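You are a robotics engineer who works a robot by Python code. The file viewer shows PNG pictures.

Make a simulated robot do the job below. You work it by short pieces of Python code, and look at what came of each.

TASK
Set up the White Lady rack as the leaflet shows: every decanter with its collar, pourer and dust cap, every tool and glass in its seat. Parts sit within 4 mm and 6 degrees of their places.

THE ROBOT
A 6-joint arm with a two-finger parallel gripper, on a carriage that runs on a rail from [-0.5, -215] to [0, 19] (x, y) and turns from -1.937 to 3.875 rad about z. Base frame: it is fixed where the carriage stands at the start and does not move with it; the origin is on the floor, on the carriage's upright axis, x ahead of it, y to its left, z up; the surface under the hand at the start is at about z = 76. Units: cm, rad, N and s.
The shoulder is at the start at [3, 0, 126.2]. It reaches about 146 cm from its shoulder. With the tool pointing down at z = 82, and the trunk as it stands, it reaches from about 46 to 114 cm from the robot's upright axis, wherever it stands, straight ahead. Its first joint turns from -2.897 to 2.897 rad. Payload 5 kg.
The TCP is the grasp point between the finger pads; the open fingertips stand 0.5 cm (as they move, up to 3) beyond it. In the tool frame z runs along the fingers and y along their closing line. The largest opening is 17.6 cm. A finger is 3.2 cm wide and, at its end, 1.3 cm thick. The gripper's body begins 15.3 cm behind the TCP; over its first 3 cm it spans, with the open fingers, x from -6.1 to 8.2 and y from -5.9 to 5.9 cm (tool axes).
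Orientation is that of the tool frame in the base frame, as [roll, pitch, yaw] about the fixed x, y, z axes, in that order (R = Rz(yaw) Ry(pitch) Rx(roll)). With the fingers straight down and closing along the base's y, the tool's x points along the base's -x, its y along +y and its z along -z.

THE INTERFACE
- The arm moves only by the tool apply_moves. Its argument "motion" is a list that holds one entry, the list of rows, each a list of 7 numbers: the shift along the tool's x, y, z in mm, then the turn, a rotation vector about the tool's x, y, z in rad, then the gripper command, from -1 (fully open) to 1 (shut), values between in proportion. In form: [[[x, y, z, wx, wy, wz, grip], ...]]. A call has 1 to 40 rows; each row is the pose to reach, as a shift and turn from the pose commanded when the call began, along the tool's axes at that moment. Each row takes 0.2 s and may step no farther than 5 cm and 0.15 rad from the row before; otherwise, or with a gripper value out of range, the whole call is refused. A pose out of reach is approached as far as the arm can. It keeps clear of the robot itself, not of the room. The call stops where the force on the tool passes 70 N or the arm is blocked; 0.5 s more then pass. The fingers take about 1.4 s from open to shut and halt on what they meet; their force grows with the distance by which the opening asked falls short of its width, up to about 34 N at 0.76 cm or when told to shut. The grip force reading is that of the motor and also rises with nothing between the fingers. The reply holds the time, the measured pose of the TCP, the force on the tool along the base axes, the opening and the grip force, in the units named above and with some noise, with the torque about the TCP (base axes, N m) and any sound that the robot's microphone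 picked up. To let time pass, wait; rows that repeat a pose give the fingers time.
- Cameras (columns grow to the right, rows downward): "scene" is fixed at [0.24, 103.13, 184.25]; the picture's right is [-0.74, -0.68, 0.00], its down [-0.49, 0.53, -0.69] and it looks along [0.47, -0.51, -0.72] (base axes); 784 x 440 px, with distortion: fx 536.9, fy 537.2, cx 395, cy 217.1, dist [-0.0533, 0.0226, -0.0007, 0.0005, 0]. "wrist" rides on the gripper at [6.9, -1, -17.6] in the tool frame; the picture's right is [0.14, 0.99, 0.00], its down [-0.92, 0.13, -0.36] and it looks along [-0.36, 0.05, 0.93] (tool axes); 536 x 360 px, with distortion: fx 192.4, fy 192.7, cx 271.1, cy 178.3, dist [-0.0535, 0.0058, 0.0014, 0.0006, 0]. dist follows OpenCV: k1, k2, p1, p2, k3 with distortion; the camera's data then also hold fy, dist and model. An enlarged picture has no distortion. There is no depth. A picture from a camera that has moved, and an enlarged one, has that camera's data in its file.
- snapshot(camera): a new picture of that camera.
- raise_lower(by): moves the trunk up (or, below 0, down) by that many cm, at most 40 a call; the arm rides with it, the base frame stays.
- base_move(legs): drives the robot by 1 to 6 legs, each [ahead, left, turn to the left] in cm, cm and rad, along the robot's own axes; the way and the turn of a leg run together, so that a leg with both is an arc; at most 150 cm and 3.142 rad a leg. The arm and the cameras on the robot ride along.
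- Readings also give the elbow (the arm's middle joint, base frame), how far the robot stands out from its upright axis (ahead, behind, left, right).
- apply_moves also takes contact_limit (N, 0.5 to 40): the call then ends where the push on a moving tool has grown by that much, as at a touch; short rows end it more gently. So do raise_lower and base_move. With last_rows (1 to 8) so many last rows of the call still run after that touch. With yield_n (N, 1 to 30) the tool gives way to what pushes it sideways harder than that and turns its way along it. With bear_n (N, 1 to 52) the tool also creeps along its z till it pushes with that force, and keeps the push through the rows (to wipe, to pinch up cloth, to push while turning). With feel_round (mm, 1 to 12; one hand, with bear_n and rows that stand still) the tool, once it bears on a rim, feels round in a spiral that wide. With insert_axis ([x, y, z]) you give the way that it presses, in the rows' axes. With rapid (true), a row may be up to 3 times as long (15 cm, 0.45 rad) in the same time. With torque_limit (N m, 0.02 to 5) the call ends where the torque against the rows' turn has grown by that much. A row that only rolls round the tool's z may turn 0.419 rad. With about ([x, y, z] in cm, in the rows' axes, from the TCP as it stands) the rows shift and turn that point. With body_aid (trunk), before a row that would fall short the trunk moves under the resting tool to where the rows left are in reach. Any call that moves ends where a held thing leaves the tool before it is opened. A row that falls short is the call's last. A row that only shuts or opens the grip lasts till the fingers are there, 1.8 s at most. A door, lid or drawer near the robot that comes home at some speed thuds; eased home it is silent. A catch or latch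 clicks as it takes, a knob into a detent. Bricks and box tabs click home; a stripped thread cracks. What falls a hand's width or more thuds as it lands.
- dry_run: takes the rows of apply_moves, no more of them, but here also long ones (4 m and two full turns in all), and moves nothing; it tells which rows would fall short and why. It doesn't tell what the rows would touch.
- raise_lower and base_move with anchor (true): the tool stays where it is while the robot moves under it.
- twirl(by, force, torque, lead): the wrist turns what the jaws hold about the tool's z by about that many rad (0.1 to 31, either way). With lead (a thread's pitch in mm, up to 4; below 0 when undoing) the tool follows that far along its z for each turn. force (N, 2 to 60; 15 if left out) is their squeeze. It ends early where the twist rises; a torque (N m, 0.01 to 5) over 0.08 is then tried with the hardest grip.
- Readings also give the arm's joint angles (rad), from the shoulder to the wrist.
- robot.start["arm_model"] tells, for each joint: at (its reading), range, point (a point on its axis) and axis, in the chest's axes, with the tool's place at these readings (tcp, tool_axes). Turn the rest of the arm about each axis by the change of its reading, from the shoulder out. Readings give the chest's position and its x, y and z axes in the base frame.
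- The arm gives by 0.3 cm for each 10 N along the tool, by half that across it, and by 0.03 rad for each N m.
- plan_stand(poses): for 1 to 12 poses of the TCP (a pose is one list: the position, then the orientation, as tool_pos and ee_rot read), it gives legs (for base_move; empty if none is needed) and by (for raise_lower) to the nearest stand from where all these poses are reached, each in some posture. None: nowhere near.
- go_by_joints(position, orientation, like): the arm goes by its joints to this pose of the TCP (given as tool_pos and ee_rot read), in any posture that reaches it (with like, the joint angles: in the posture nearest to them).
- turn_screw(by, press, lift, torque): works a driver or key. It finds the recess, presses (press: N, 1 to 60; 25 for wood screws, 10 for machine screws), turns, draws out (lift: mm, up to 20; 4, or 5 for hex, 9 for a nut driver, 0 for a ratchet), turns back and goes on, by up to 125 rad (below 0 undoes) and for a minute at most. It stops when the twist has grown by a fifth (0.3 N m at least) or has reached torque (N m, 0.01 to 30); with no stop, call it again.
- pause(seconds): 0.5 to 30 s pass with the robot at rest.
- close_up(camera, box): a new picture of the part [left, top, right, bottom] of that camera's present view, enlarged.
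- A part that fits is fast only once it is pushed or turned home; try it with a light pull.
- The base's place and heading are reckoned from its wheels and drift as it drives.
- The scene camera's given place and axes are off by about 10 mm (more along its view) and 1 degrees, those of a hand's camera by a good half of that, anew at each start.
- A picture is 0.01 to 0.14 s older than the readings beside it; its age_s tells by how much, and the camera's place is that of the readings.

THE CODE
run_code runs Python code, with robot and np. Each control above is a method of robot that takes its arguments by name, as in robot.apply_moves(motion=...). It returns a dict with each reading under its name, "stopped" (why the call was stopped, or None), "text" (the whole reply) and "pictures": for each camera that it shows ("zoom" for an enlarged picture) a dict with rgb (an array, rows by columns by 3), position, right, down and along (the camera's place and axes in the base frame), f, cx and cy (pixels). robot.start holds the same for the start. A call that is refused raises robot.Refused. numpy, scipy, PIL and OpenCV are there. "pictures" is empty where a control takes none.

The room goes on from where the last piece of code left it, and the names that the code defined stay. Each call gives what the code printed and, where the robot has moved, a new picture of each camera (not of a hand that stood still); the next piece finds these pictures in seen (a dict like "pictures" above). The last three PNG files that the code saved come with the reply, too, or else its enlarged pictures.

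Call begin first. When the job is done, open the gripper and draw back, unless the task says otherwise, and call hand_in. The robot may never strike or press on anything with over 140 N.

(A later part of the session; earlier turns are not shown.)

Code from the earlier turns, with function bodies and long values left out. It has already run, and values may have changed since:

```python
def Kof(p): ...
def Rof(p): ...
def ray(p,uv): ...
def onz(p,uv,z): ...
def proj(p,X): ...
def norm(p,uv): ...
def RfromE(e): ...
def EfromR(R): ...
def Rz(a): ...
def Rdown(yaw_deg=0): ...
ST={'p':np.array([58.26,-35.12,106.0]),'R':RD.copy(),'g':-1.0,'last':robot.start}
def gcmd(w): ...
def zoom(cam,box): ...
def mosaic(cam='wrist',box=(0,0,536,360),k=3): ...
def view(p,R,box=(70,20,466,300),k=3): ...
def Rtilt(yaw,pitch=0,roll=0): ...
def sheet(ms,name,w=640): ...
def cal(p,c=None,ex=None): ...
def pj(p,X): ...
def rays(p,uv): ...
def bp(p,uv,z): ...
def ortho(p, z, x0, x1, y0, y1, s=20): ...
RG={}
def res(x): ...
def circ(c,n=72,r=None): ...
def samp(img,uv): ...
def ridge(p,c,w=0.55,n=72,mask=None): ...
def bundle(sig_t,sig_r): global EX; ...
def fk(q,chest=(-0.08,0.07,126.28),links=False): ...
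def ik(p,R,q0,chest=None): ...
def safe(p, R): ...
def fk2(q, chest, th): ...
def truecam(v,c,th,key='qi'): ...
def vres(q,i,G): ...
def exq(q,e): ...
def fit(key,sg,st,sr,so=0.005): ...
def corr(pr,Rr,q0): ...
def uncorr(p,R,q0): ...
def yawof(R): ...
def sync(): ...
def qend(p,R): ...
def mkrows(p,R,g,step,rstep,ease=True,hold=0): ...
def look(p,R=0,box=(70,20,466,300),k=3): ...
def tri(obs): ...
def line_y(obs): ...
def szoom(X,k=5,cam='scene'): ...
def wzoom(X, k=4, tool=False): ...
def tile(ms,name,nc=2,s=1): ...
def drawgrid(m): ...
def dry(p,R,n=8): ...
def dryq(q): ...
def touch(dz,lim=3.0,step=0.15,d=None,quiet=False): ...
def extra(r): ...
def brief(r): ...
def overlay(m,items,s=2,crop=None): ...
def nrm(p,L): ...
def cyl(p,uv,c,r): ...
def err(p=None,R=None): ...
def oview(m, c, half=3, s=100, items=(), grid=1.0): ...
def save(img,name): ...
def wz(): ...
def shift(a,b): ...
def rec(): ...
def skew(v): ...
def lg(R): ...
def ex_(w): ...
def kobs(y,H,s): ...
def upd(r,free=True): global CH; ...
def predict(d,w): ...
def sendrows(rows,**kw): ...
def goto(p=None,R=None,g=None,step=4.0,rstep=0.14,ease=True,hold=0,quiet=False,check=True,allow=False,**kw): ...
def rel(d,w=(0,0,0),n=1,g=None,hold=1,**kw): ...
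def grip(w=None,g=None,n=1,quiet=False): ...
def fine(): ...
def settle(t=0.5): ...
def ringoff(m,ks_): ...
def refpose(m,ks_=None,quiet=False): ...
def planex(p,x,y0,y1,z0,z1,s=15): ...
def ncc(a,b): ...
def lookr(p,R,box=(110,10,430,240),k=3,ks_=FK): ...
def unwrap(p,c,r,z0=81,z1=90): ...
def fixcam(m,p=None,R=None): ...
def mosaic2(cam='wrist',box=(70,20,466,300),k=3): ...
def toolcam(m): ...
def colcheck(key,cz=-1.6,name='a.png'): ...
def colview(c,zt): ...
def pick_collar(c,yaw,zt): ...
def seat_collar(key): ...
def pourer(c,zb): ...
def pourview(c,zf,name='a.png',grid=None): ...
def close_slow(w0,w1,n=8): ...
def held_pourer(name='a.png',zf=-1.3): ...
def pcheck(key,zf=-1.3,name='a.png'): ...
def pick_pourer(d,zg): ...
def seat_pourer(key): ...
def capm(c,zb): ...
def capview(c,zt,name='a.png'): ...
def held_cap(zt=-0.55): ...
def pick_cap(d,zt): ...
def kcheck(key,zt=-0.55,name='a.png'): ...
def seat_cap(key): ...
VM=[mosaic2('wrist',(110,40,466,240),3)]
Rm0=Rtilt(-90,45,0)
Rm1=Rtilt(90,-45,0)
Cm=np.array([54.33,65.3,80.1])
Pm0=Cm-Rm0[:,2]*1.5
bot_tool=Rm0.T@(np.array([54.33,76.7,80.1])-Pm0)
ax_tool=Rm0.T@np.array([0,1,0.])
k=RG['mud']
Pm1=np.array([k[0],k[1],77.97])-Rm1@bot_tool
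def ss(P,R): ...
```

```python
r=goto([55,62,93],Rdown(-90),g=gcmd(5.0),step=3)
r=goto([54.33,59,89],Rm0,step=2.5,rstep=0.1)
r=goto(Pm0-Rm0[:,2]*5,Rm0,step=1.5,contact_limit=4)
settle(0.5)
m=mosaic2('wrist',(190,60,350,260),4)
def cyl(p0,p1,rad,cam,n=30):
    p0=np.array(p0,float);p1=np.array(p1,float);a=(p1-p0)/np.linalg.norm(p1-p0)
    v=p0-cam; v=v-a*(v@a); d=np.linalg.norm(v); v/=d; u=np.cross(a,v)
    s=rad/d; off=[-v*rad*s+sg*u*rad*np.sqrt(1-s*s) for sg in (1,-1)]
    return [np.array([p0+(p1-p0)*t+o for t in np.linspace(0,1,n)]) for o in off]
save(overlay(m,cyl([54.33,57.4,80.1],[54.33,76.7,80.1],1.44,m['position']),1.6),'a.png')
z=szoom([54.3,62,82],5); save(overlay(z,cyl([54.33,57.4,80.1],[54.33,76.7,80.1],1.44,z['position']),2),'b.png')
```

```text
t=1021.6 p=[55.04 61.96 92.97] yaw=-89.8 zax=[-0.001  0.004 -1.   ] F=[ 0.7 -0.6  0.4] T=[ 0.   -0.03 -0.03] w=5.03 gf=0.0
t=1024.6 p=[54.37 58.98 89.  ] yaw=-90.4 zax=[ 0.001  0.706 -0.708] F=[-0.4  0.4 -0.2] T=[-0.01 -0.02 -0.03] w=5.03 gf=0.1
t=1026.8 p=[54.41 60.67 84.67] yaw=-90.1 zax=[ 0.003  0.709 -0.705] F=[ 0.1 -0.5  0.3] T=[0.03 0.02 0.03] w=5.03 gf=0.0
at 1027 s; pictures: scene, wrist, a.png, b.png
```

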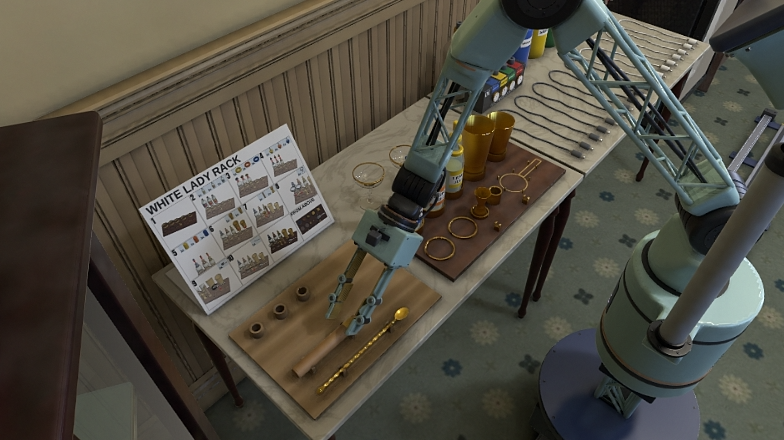

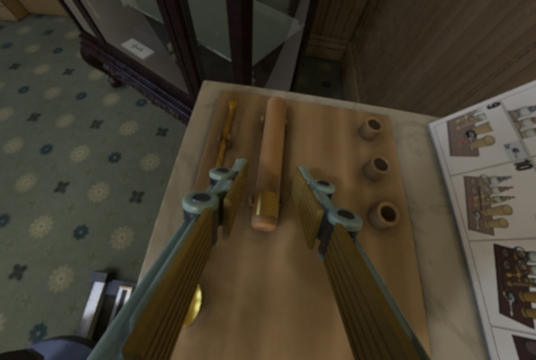

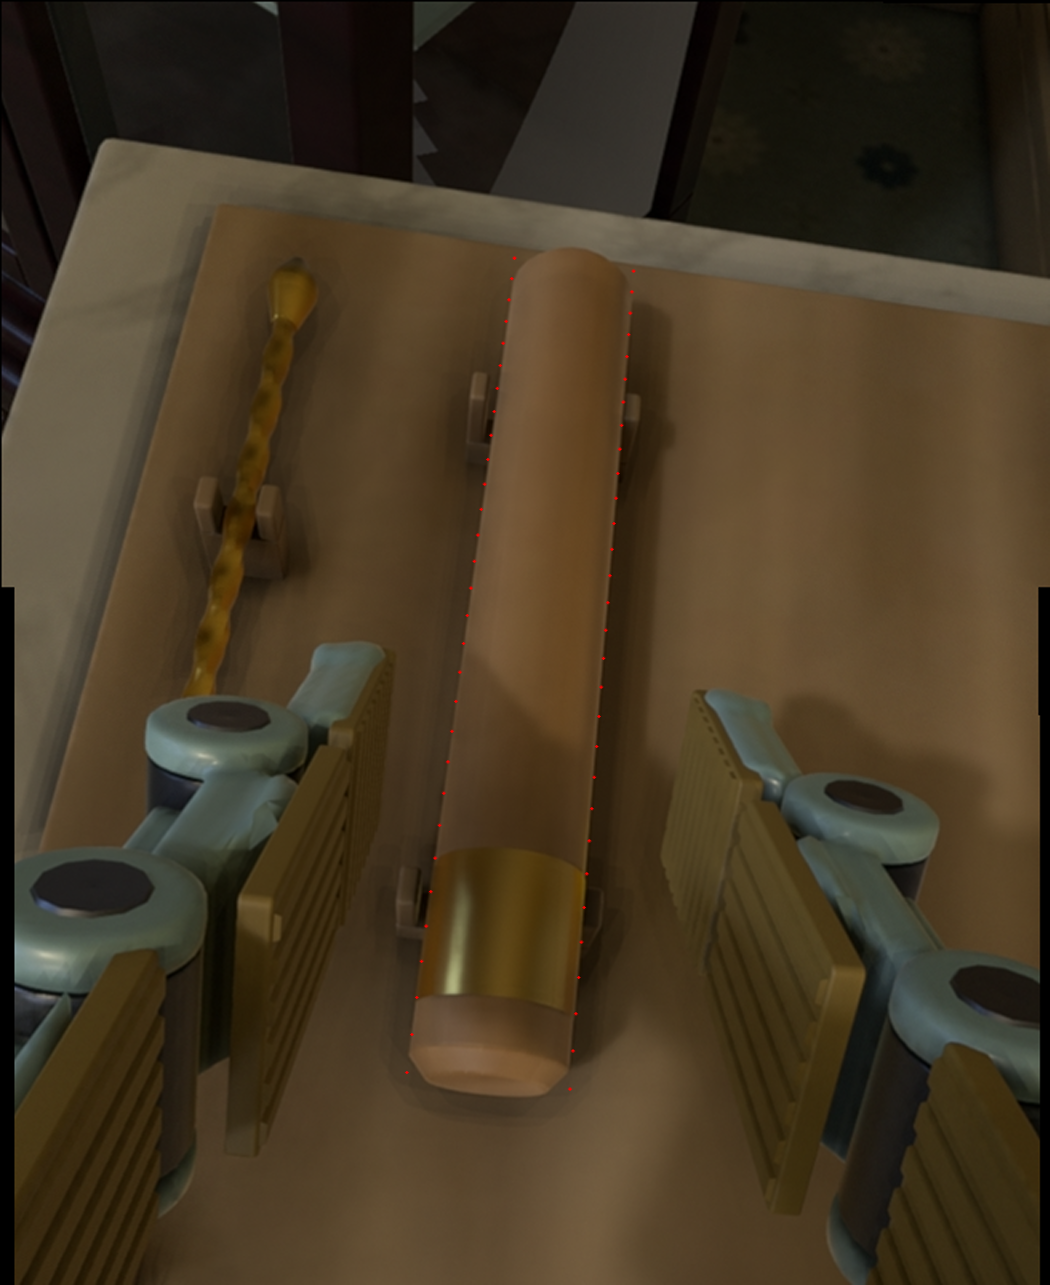

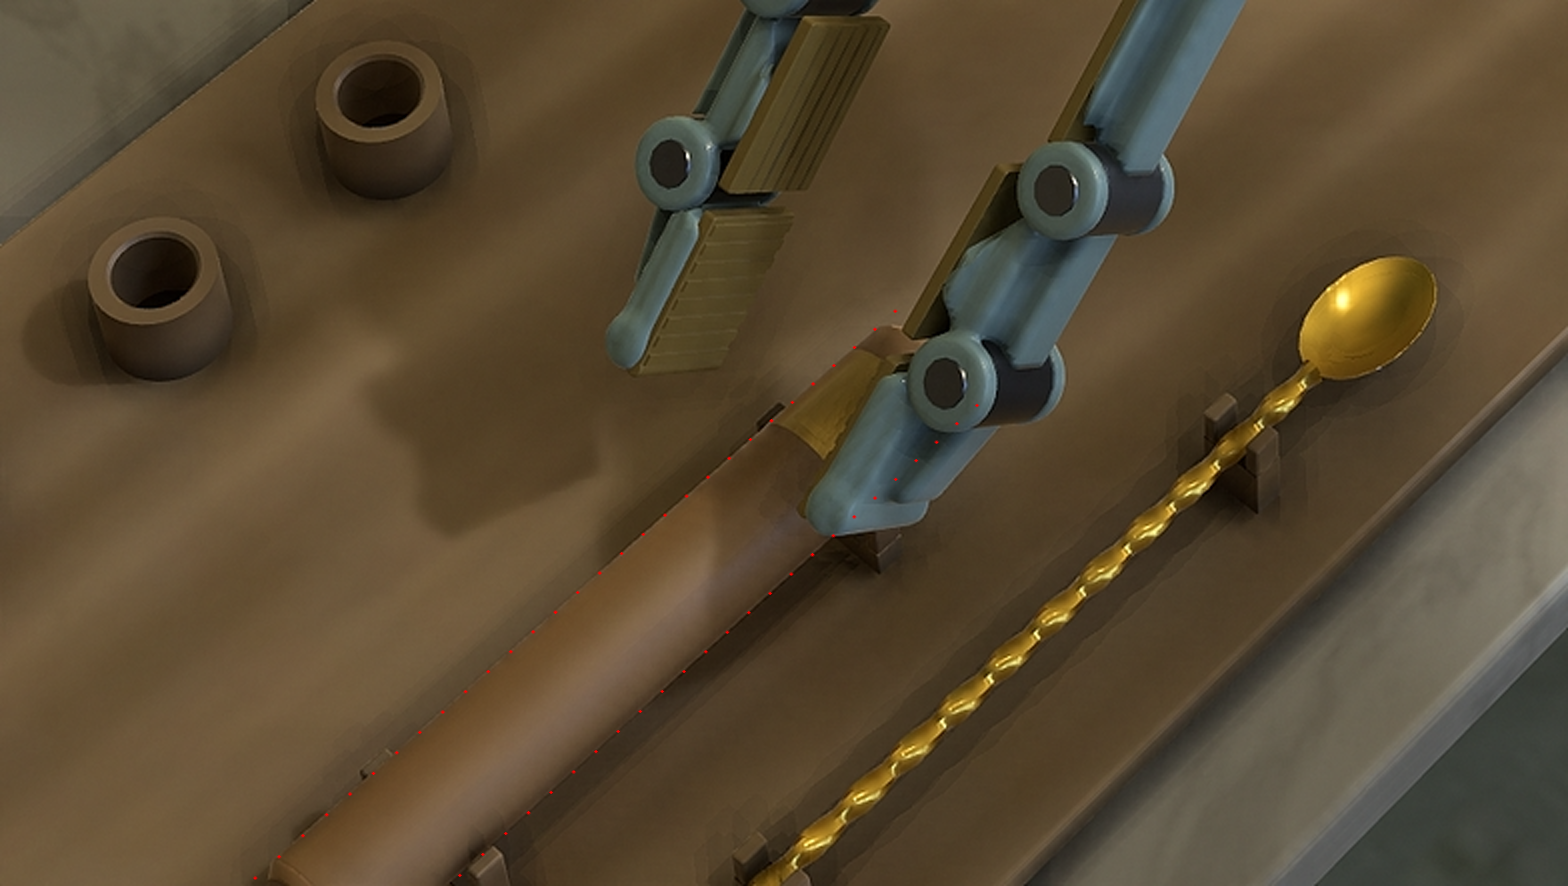

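```python
r=goto(Pm0,Rm0,step=0.6,contact_limit=3)
print(r['stopped'])
r=grip(3.6)
z=szoom([54.3,64,81],6); a=overlay(z,cyl([54.33,57.4,80.1],[54.33,76.7,80.1],1.44,z['position']),1)
r=close_slow(3.6,1.9,7)
r=settle(0.5); print(brief(r))
z=szoom([54.3,64,81],6); b=overlay(z,cyl([54.33,57.4,80.1],[54.33,76.7,80.1],1.44,z['position']),1)
tile([a,b],'a.png',2,1)
mg0=mosaic2('wrist',(190,60,350,260),4)
save(overlay(mg0,cyl([54.33,57.4,80.1],[54.33,76.7,80.1],1.44,mg0['position']),1.2),'b.png')
```

```text
t=1030.6 p=[54.28 64.2  81.12] yaw=-90.1 zax=[ 0.003  0.709 -0.705] F=[0.  0.  0.3] T=[-0.01  0.03  0.02] w=5.03 gf=0.1
None
t=1031.1 p=[54.28 64.2  81.11] yaw=-89.8 zax=[-0.001  0.709 -0.706] F=[ 0.1  -0.2   0.18] T=[0.   0.02 0.01] w=3.66 gf=0.1
t=1033.1 p=[54.28 64.2  81.11] yaw=-89.8 zax=[-0.002  0.709 -0.706] F=[-0.09 -0.04 -0.46] T=[-0.03  0.02  0.  ] w=2.86 gf=32.9
t=1033.6 p=[54.28 64.2  81.11] yaw=-89.8 zax=[-0.002  0.709 -0.706] F=[ 0.2  -0.21  0.  ] T=[ 0.    0.02 -0.01] w=2.86 gf=33.0
at 1034 s; pictures: scene, wrist, a.png, b.png
```

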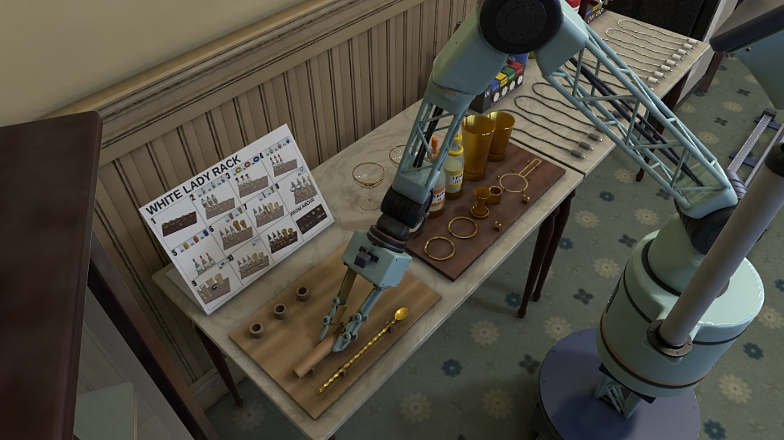

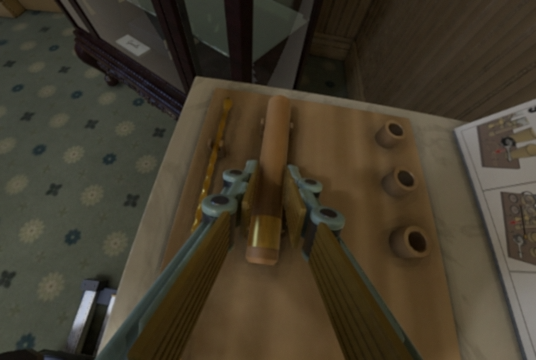

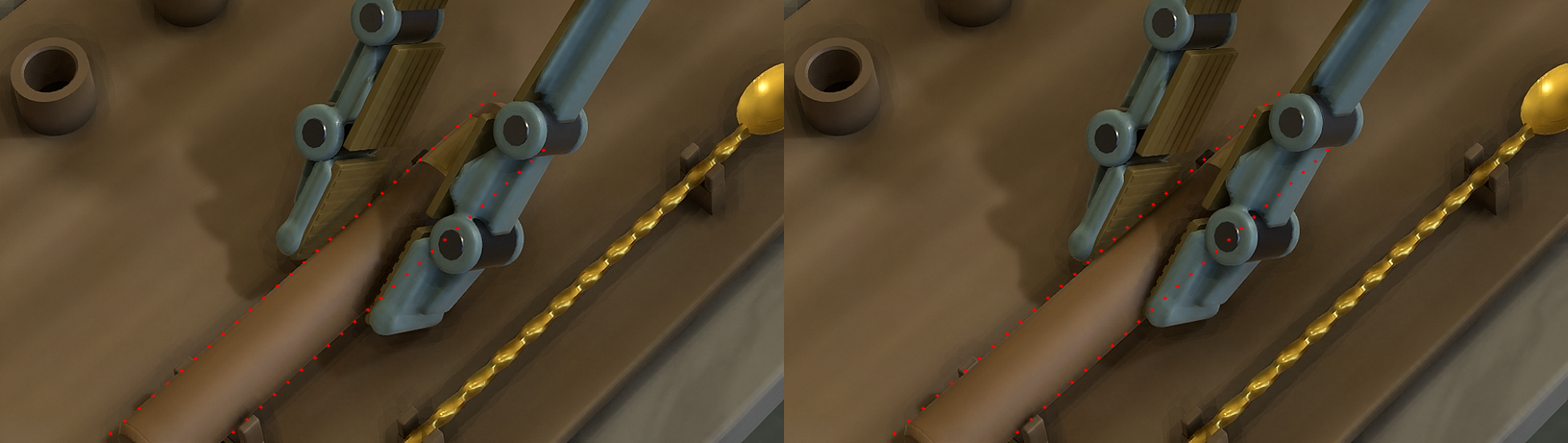

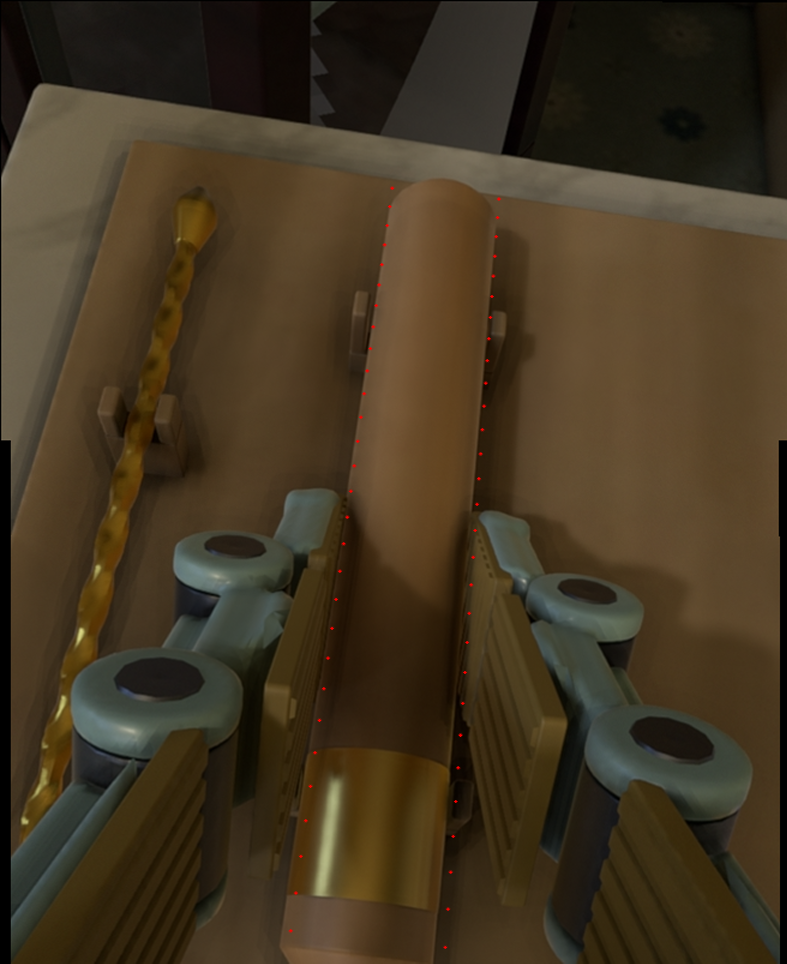

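```python
from scipy.spatial.transform import Rotation as Rot
def Rz_(a): return Rot.from_euler('z',a,degrees=True).as_matrix()
r=goto(Pm0+[0,0,3.5],Rm0,step=0.6,contact_limit=5)
r=goto([58,60,100],Rm0,step=3)
r=goto([58,60,100],Rm0@Rz_(-90),rstep=0.12)
r=goto([58,60,100],Rm0@Rz_(-180),rstep=0.12)
print(ST['q'])
settle(0.5)
def mudpts():
    P=ST['p'];R=ST['R']; b=P+R@bot_tool; return b, b-R@ax_tool*19.3
b,t=mudpts(); print(b,t)
m=mosaic2('wrist',(190,60,350,280),4)
save(overlay(m,cyl(b,t,1.44,m['position']),1.2),'a.png')
z=szoom((b+t)/2,4); save(overlay(z,cyl(b,t,1.44,z['position']),2),'b.png')
```

```text
t=1036.0 p=[54.31 64.18 84.73] yaw=-89.8 zax=[-0.001  0.709 -0.705] F=[ 0.  -0.1 -0.3] T=[-0.02 -0.01 -0.01] w=2.86 gf=33.0
t=1038.3 p=[58.02 60.01 99.97] yaw=-89.8 zax=[ 0.     0.706 -0.708] F=[ 0.2  0.1 -0.7] T=[-0.01  0.   -0.01] w=2.86 gf=32.8
t=1042.5 p=[58.01 60.   99.99] yaw=-0.1 zax=[-0.     0.707 -0.708] F=[ 0.  -0.2 -0.5] T=[-0.02 -0.07 -0.04] w=2.86 gf=33.3
t=1046.9 p=[ 57.95  59.97 100.02] yaw=89.9 zax=[-0.     0.706 -0.708] F=[ 0.8  0.  -1.5] T=[ 0.02  0.01 -0.01] w=2.86 gf=32.4
[-0.586  0.517  0.     2.026  1.427  0.635 -2.214]
[57.938 60.999 87.56 ] [ 57.958  61.042 106.86 ]
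at 1047 s; pictures: scene, wrist, a.png, b.png
```

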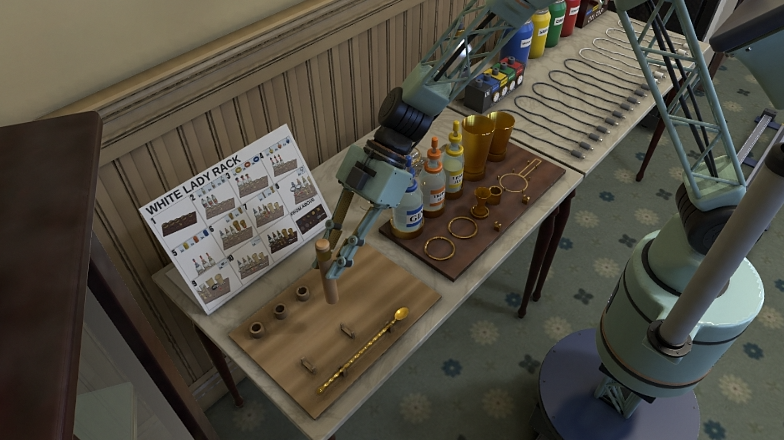

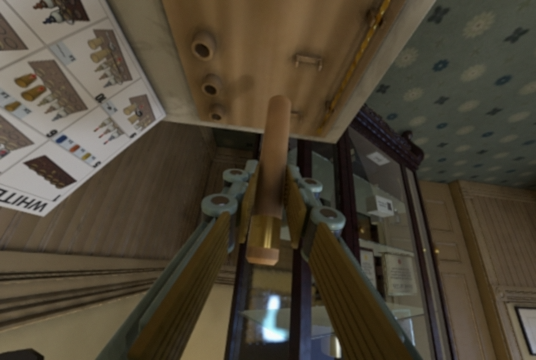

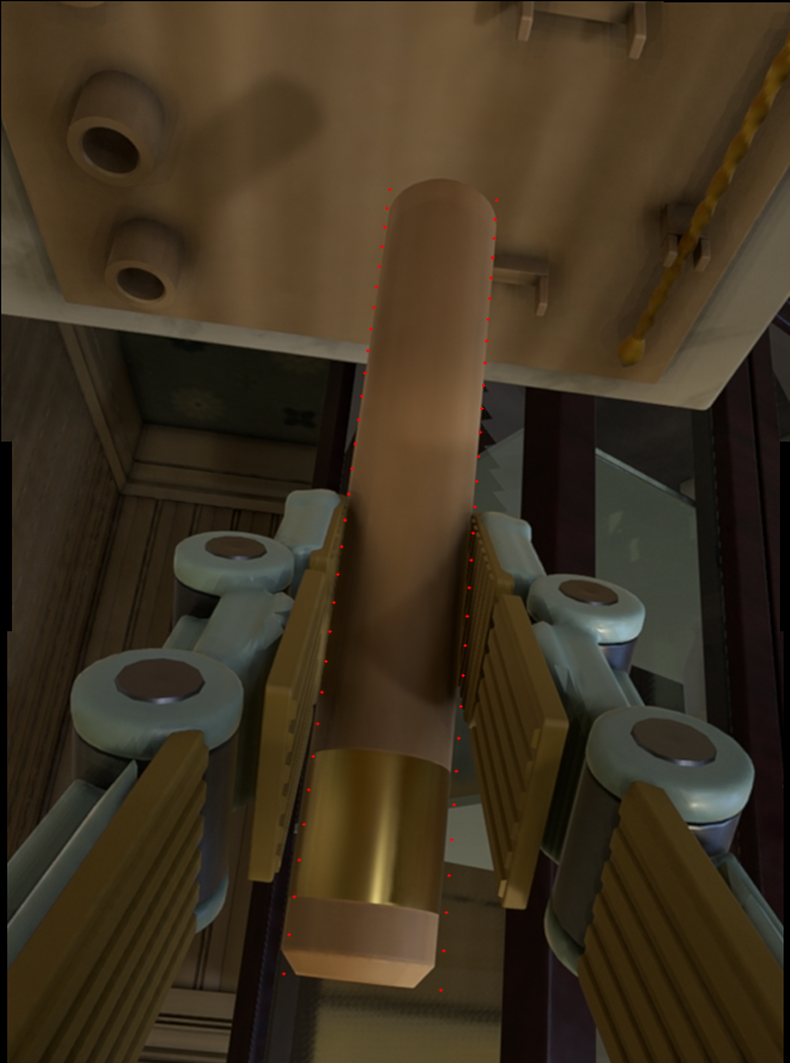

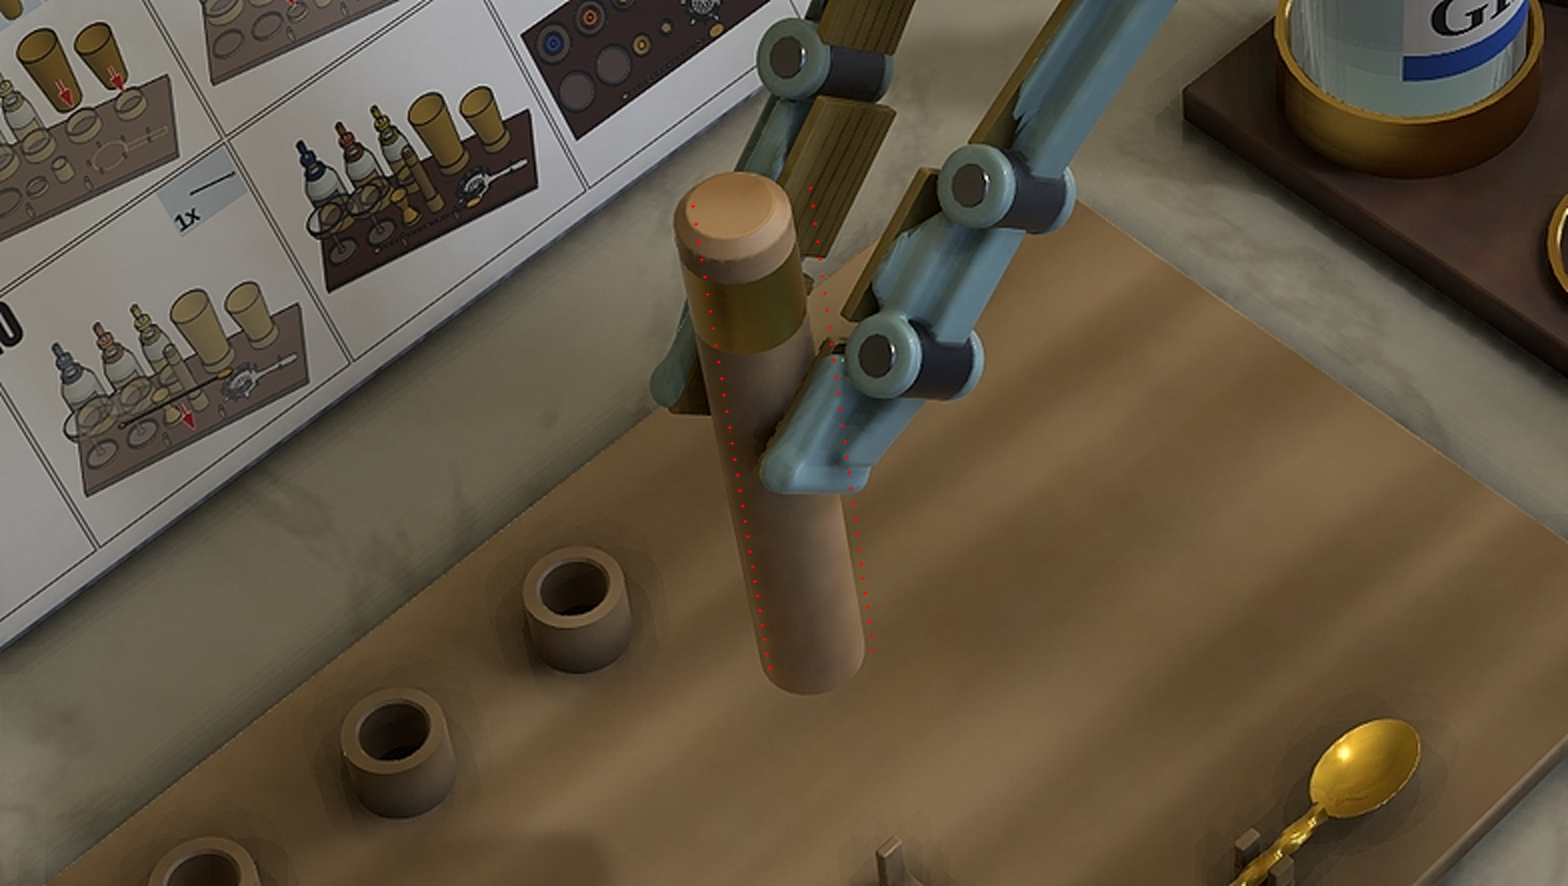

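```python
Rm2=Rtilt(82,-45,0)
k=RG['mud']
Pm1=np.array([k[0],k[1],77.97])-Rm2@bot_tool
r=goto([54.35,45,101],Rm2,step=3)
r=goto([Pm1[0],Pm1[1]-0.2,101],Rm2,step=3.5)
r=goto(Pm1+[0,-0.2,5.0],Rm2,step=1,contact_limit=3)
settle(0.5); print(ST['q'])
def mudview():
    b,t=mudpts(); print(b,t)
    m=mosaic2('wrist',(200,40,340,280),5)
    a=overlay(m,cyl([k[0],k[1],82],[k[0],k[1],102],1.44,m['position'])+[[k[0],k[1],k[2],k[3]]],1.2)
    save(a,'a.png')
    z=szoom([k[0],k[1],89],6); save(overlay(z,cyl([k[0],k[1],82],[k[0],k[1],102],1.44,z['position'])+[[k[0],k[1],k[2],k[3]]],2),'b.png')
    return m,z
m,z=mudview()
```

```text
t=1049.5 p=[ 54.35  45.08 100.87] yaw=81.9 zax=[ 0.097  0.7   -0.707] F=[ 0.5  0.7 -0.9] T=[-0.03  0.03  0.01] w=2.86 gf=33.3
t=1053.5 p=[ 54.34   1.33 100.97] yaw=82.0 zax=[ 0.099  0.701 -0.706] F=[ 0.4  0.6 -0.6] T=[0.   0.03 0.02] w=2.86 gf=32.6
t=1056.4 p=[54.14  1.4  95.52] yaw=82.0 zax=[ 0.1    0.701 -0.706] F=[-0.3 -1.  -0.2] T=[-0.03 -0.01 -0.01] w=2.86 gf=32.8
[ 0.428  0.457  0.     2.34   1.002  0.931 -2.718]
[54.304  2.452 83.065] [ 54.282   2.446 102.365]
at 1057 s; pictures: scene, wrist, a.png, b.png
```

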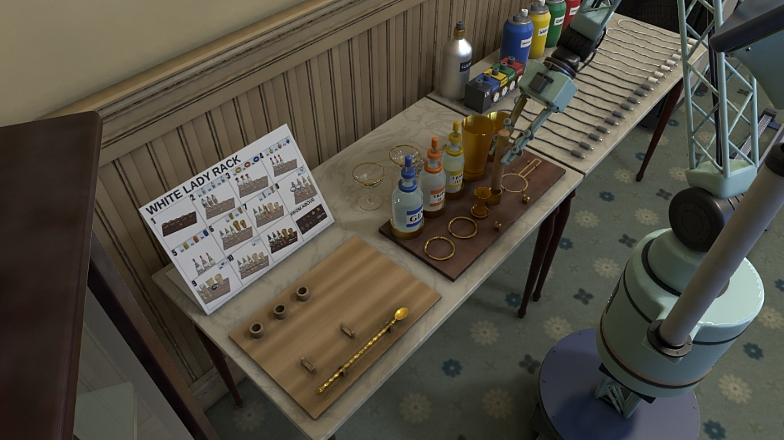

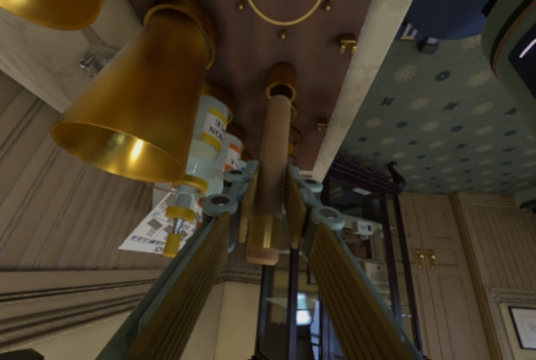

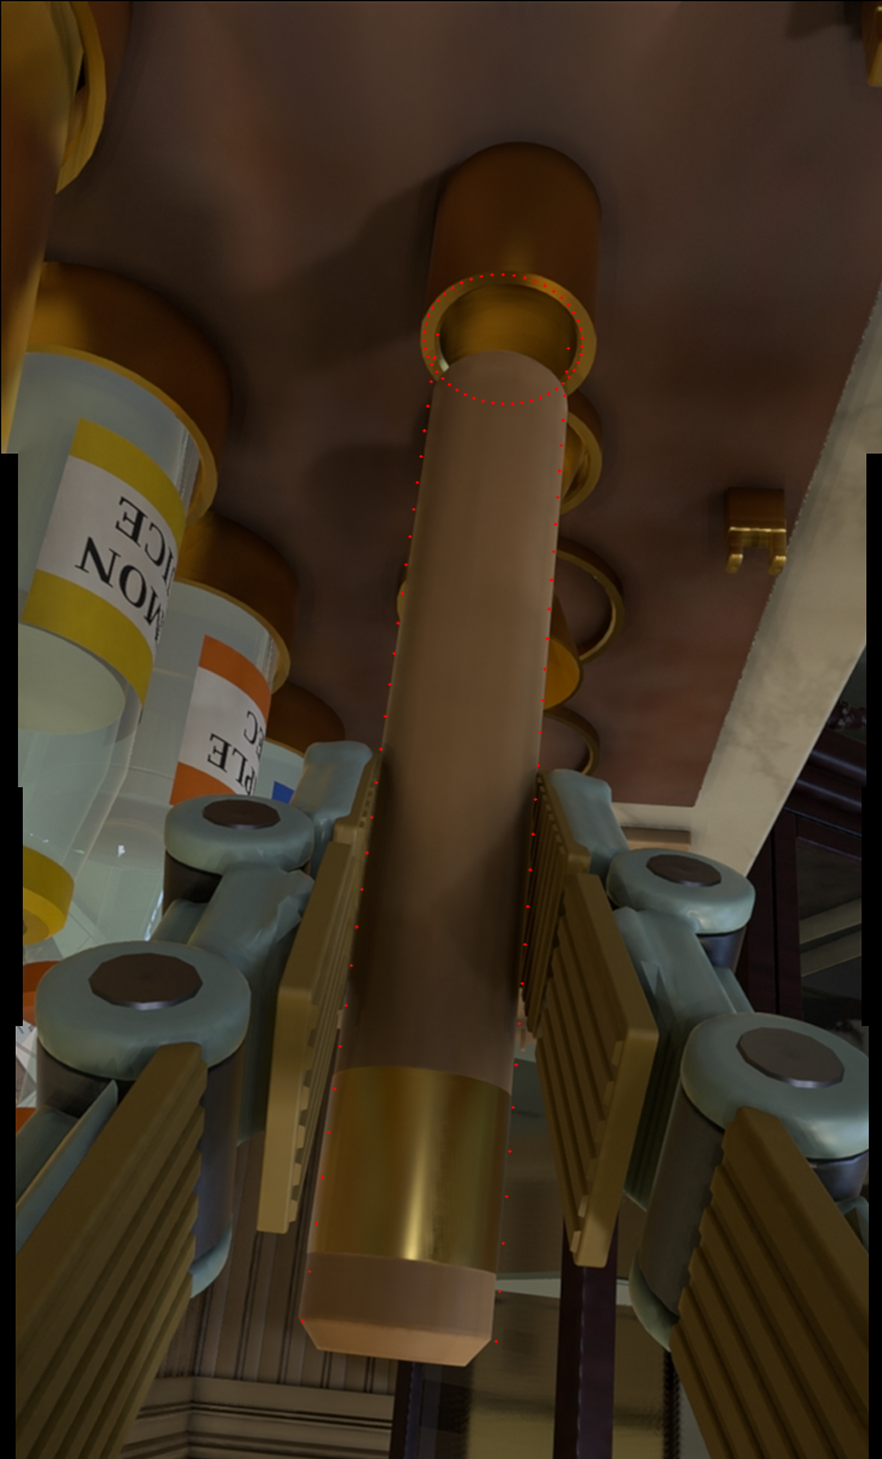

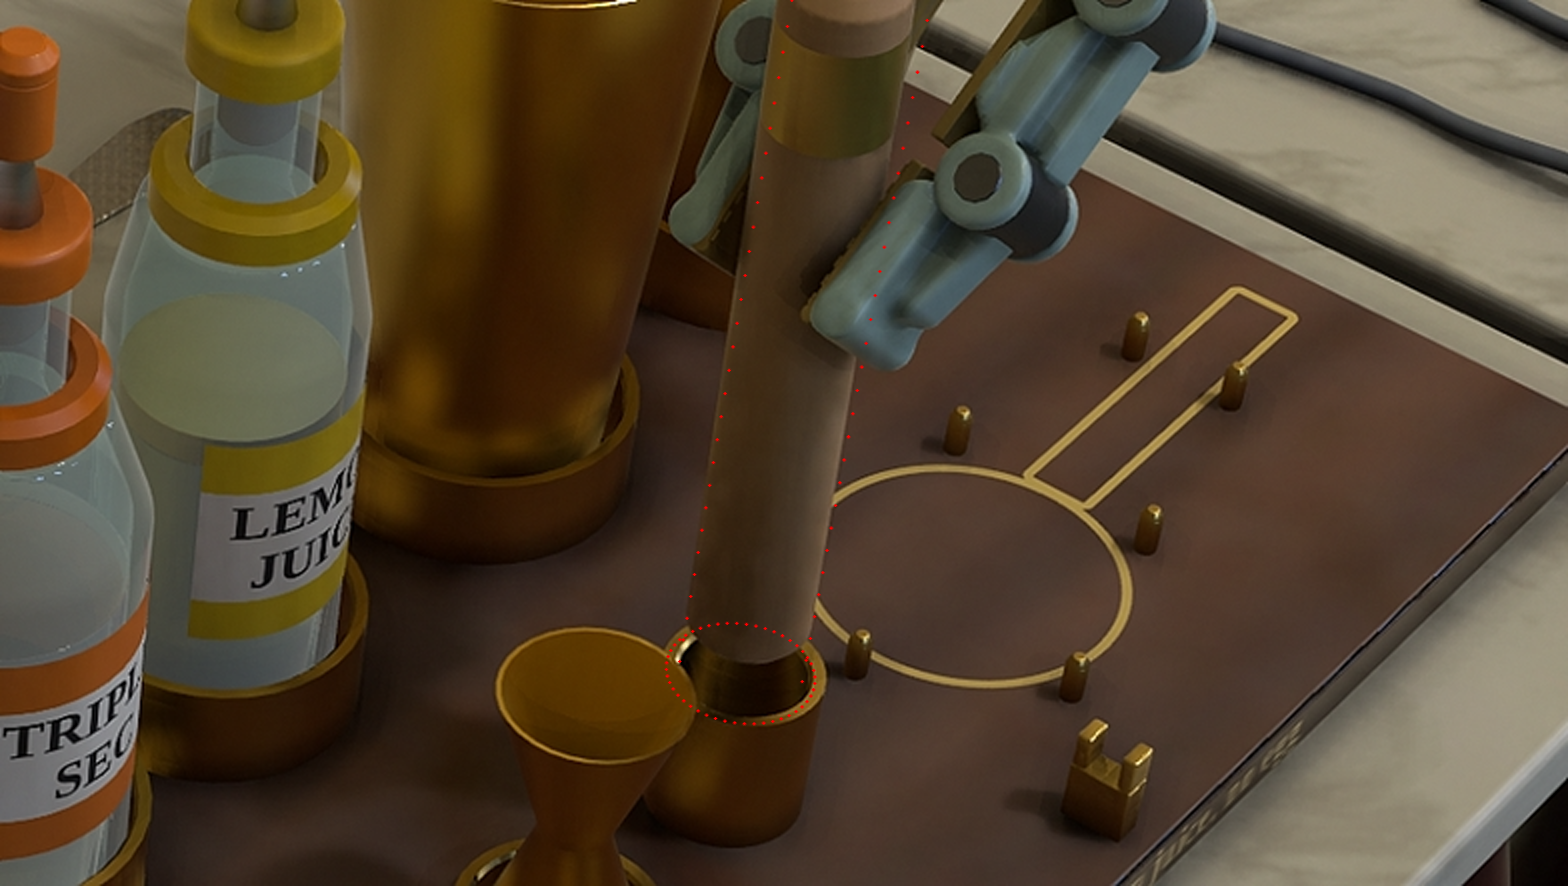

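```python
r=rel([-0.18,-0.30,-0.7],w=(0.015,-0.0067,0),n=3,hold=2)
settle(0.5)
m,z=mudview()
```

```text
[54.224  2.311 82.36 ] [ 54.093   2.032 101.657]
at 1058 s; pictures: scene, wrist, a.png, b.png
```

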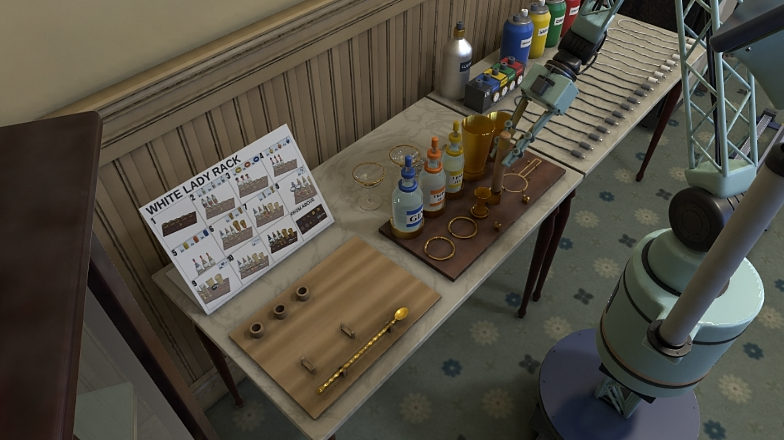

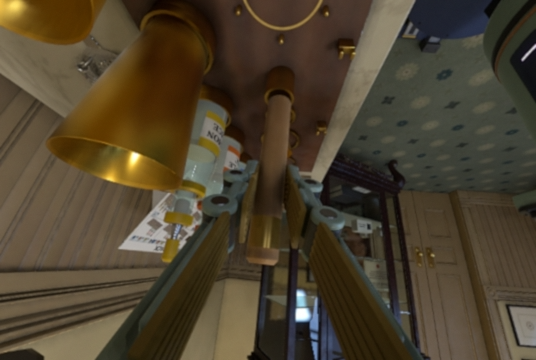

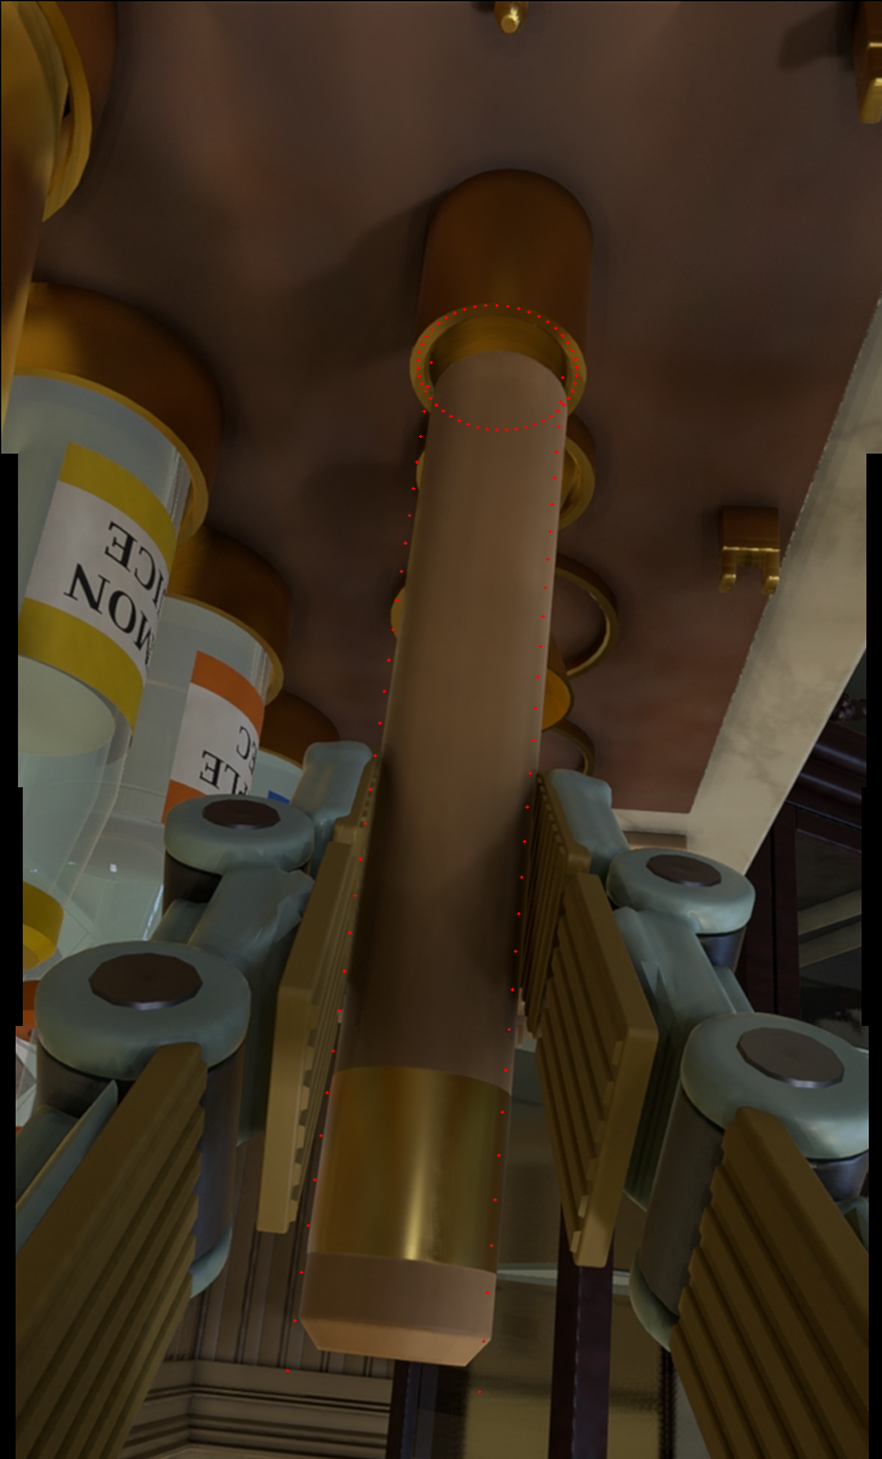

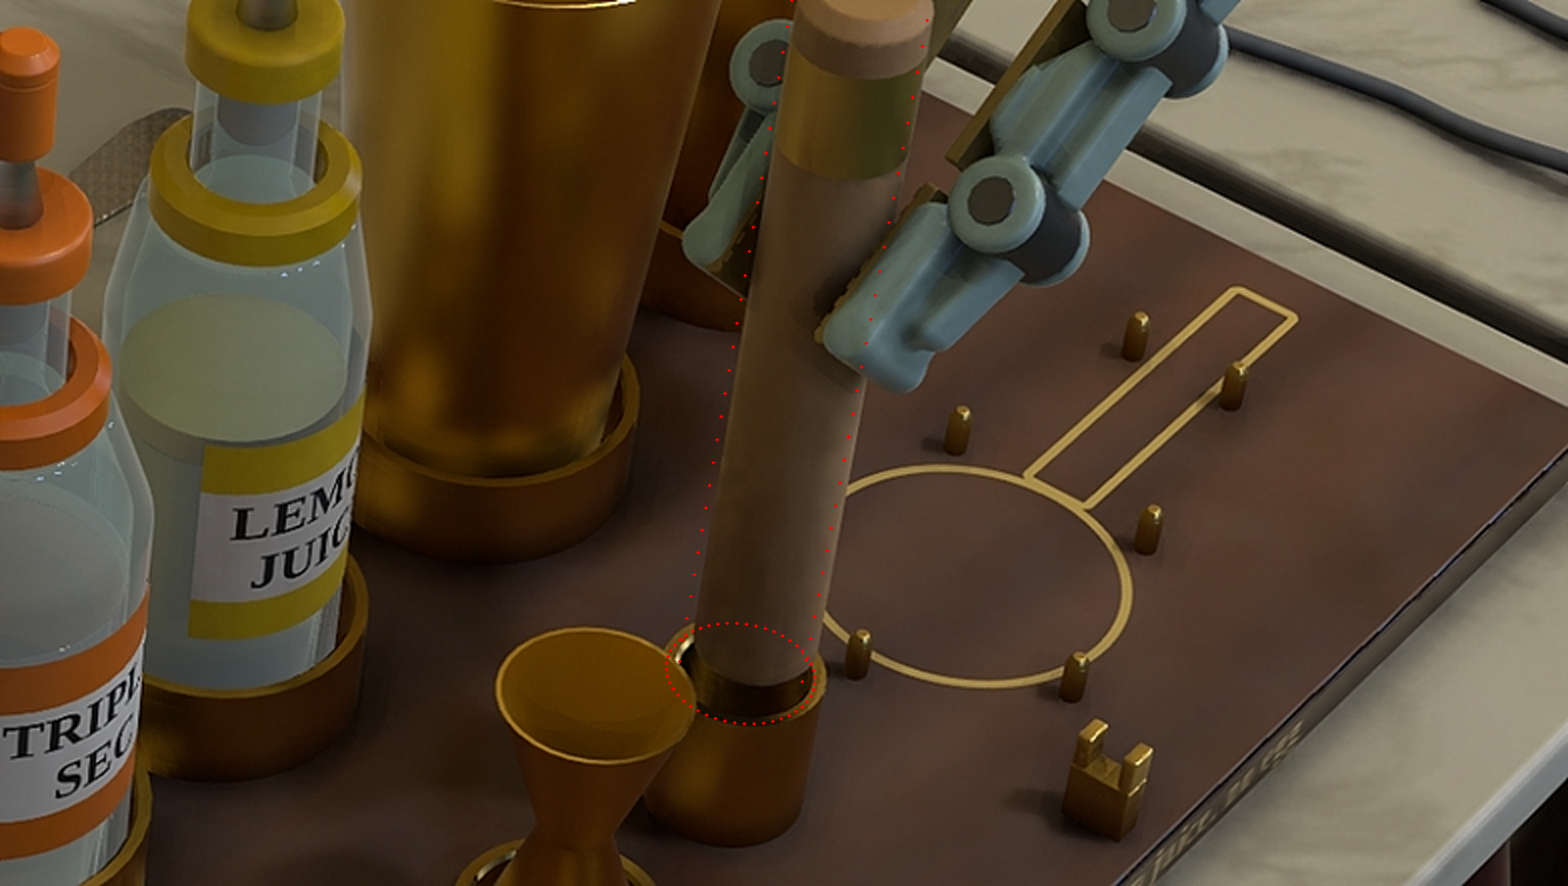

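```python
r=rel([0.09,0,0],hold=2)
r=touch(3.8,lim=3,step=0.12)
r=settle(0.5); print(brief(r))
if ST['p'][2]<91.3:
    r=touch(1.2,lim=3,step=0.08)
    r=settle(0.5); print(brief(r))
m,z=mudview()
```

```text
t=1066.1 p=[54.11  1.13 90.89] yaw=82.3 zax=[ 0.103  0.712 -0.695] F=[-0.2 -0.2 -1.3] T=[-0.02 -0.02 -0.03] w=2.86 gf=32.5
t=1066.6 p=[54.11  1.13 90.89] yaw=82.2 zax=[ 0.103  0.711 -0.696] F=[ 0.21 -0.07 -0.8 ] T=[0.   0.01 0.01] w=2.86 gf=32.6
t=1069.3 p=[54.08  1.05 90.2 ] yaw=82.2 zax=[ 0.102  0.712 -0.695] F=[0.2 0.4 0.7] T=[ 0.03  0.05 -0.03] w=2.86 gf=33.6 STOP:stopped in row 11: the force on the tool changed by as much as was asked; t
t=1069.8 p=[54.08  1.05 90.2 ] yaw=82.2 zax=[ 0.102  0.712 -0.695] F=[-0.17  0.5   0.45] T=[0.03 0.   0.01] w=2.86 gf=32.6
[54.3    2.314 77.756] [54.19   1.989 97.053]
at 1070 s; pictures: scene, wrist, a.png, b.png
```

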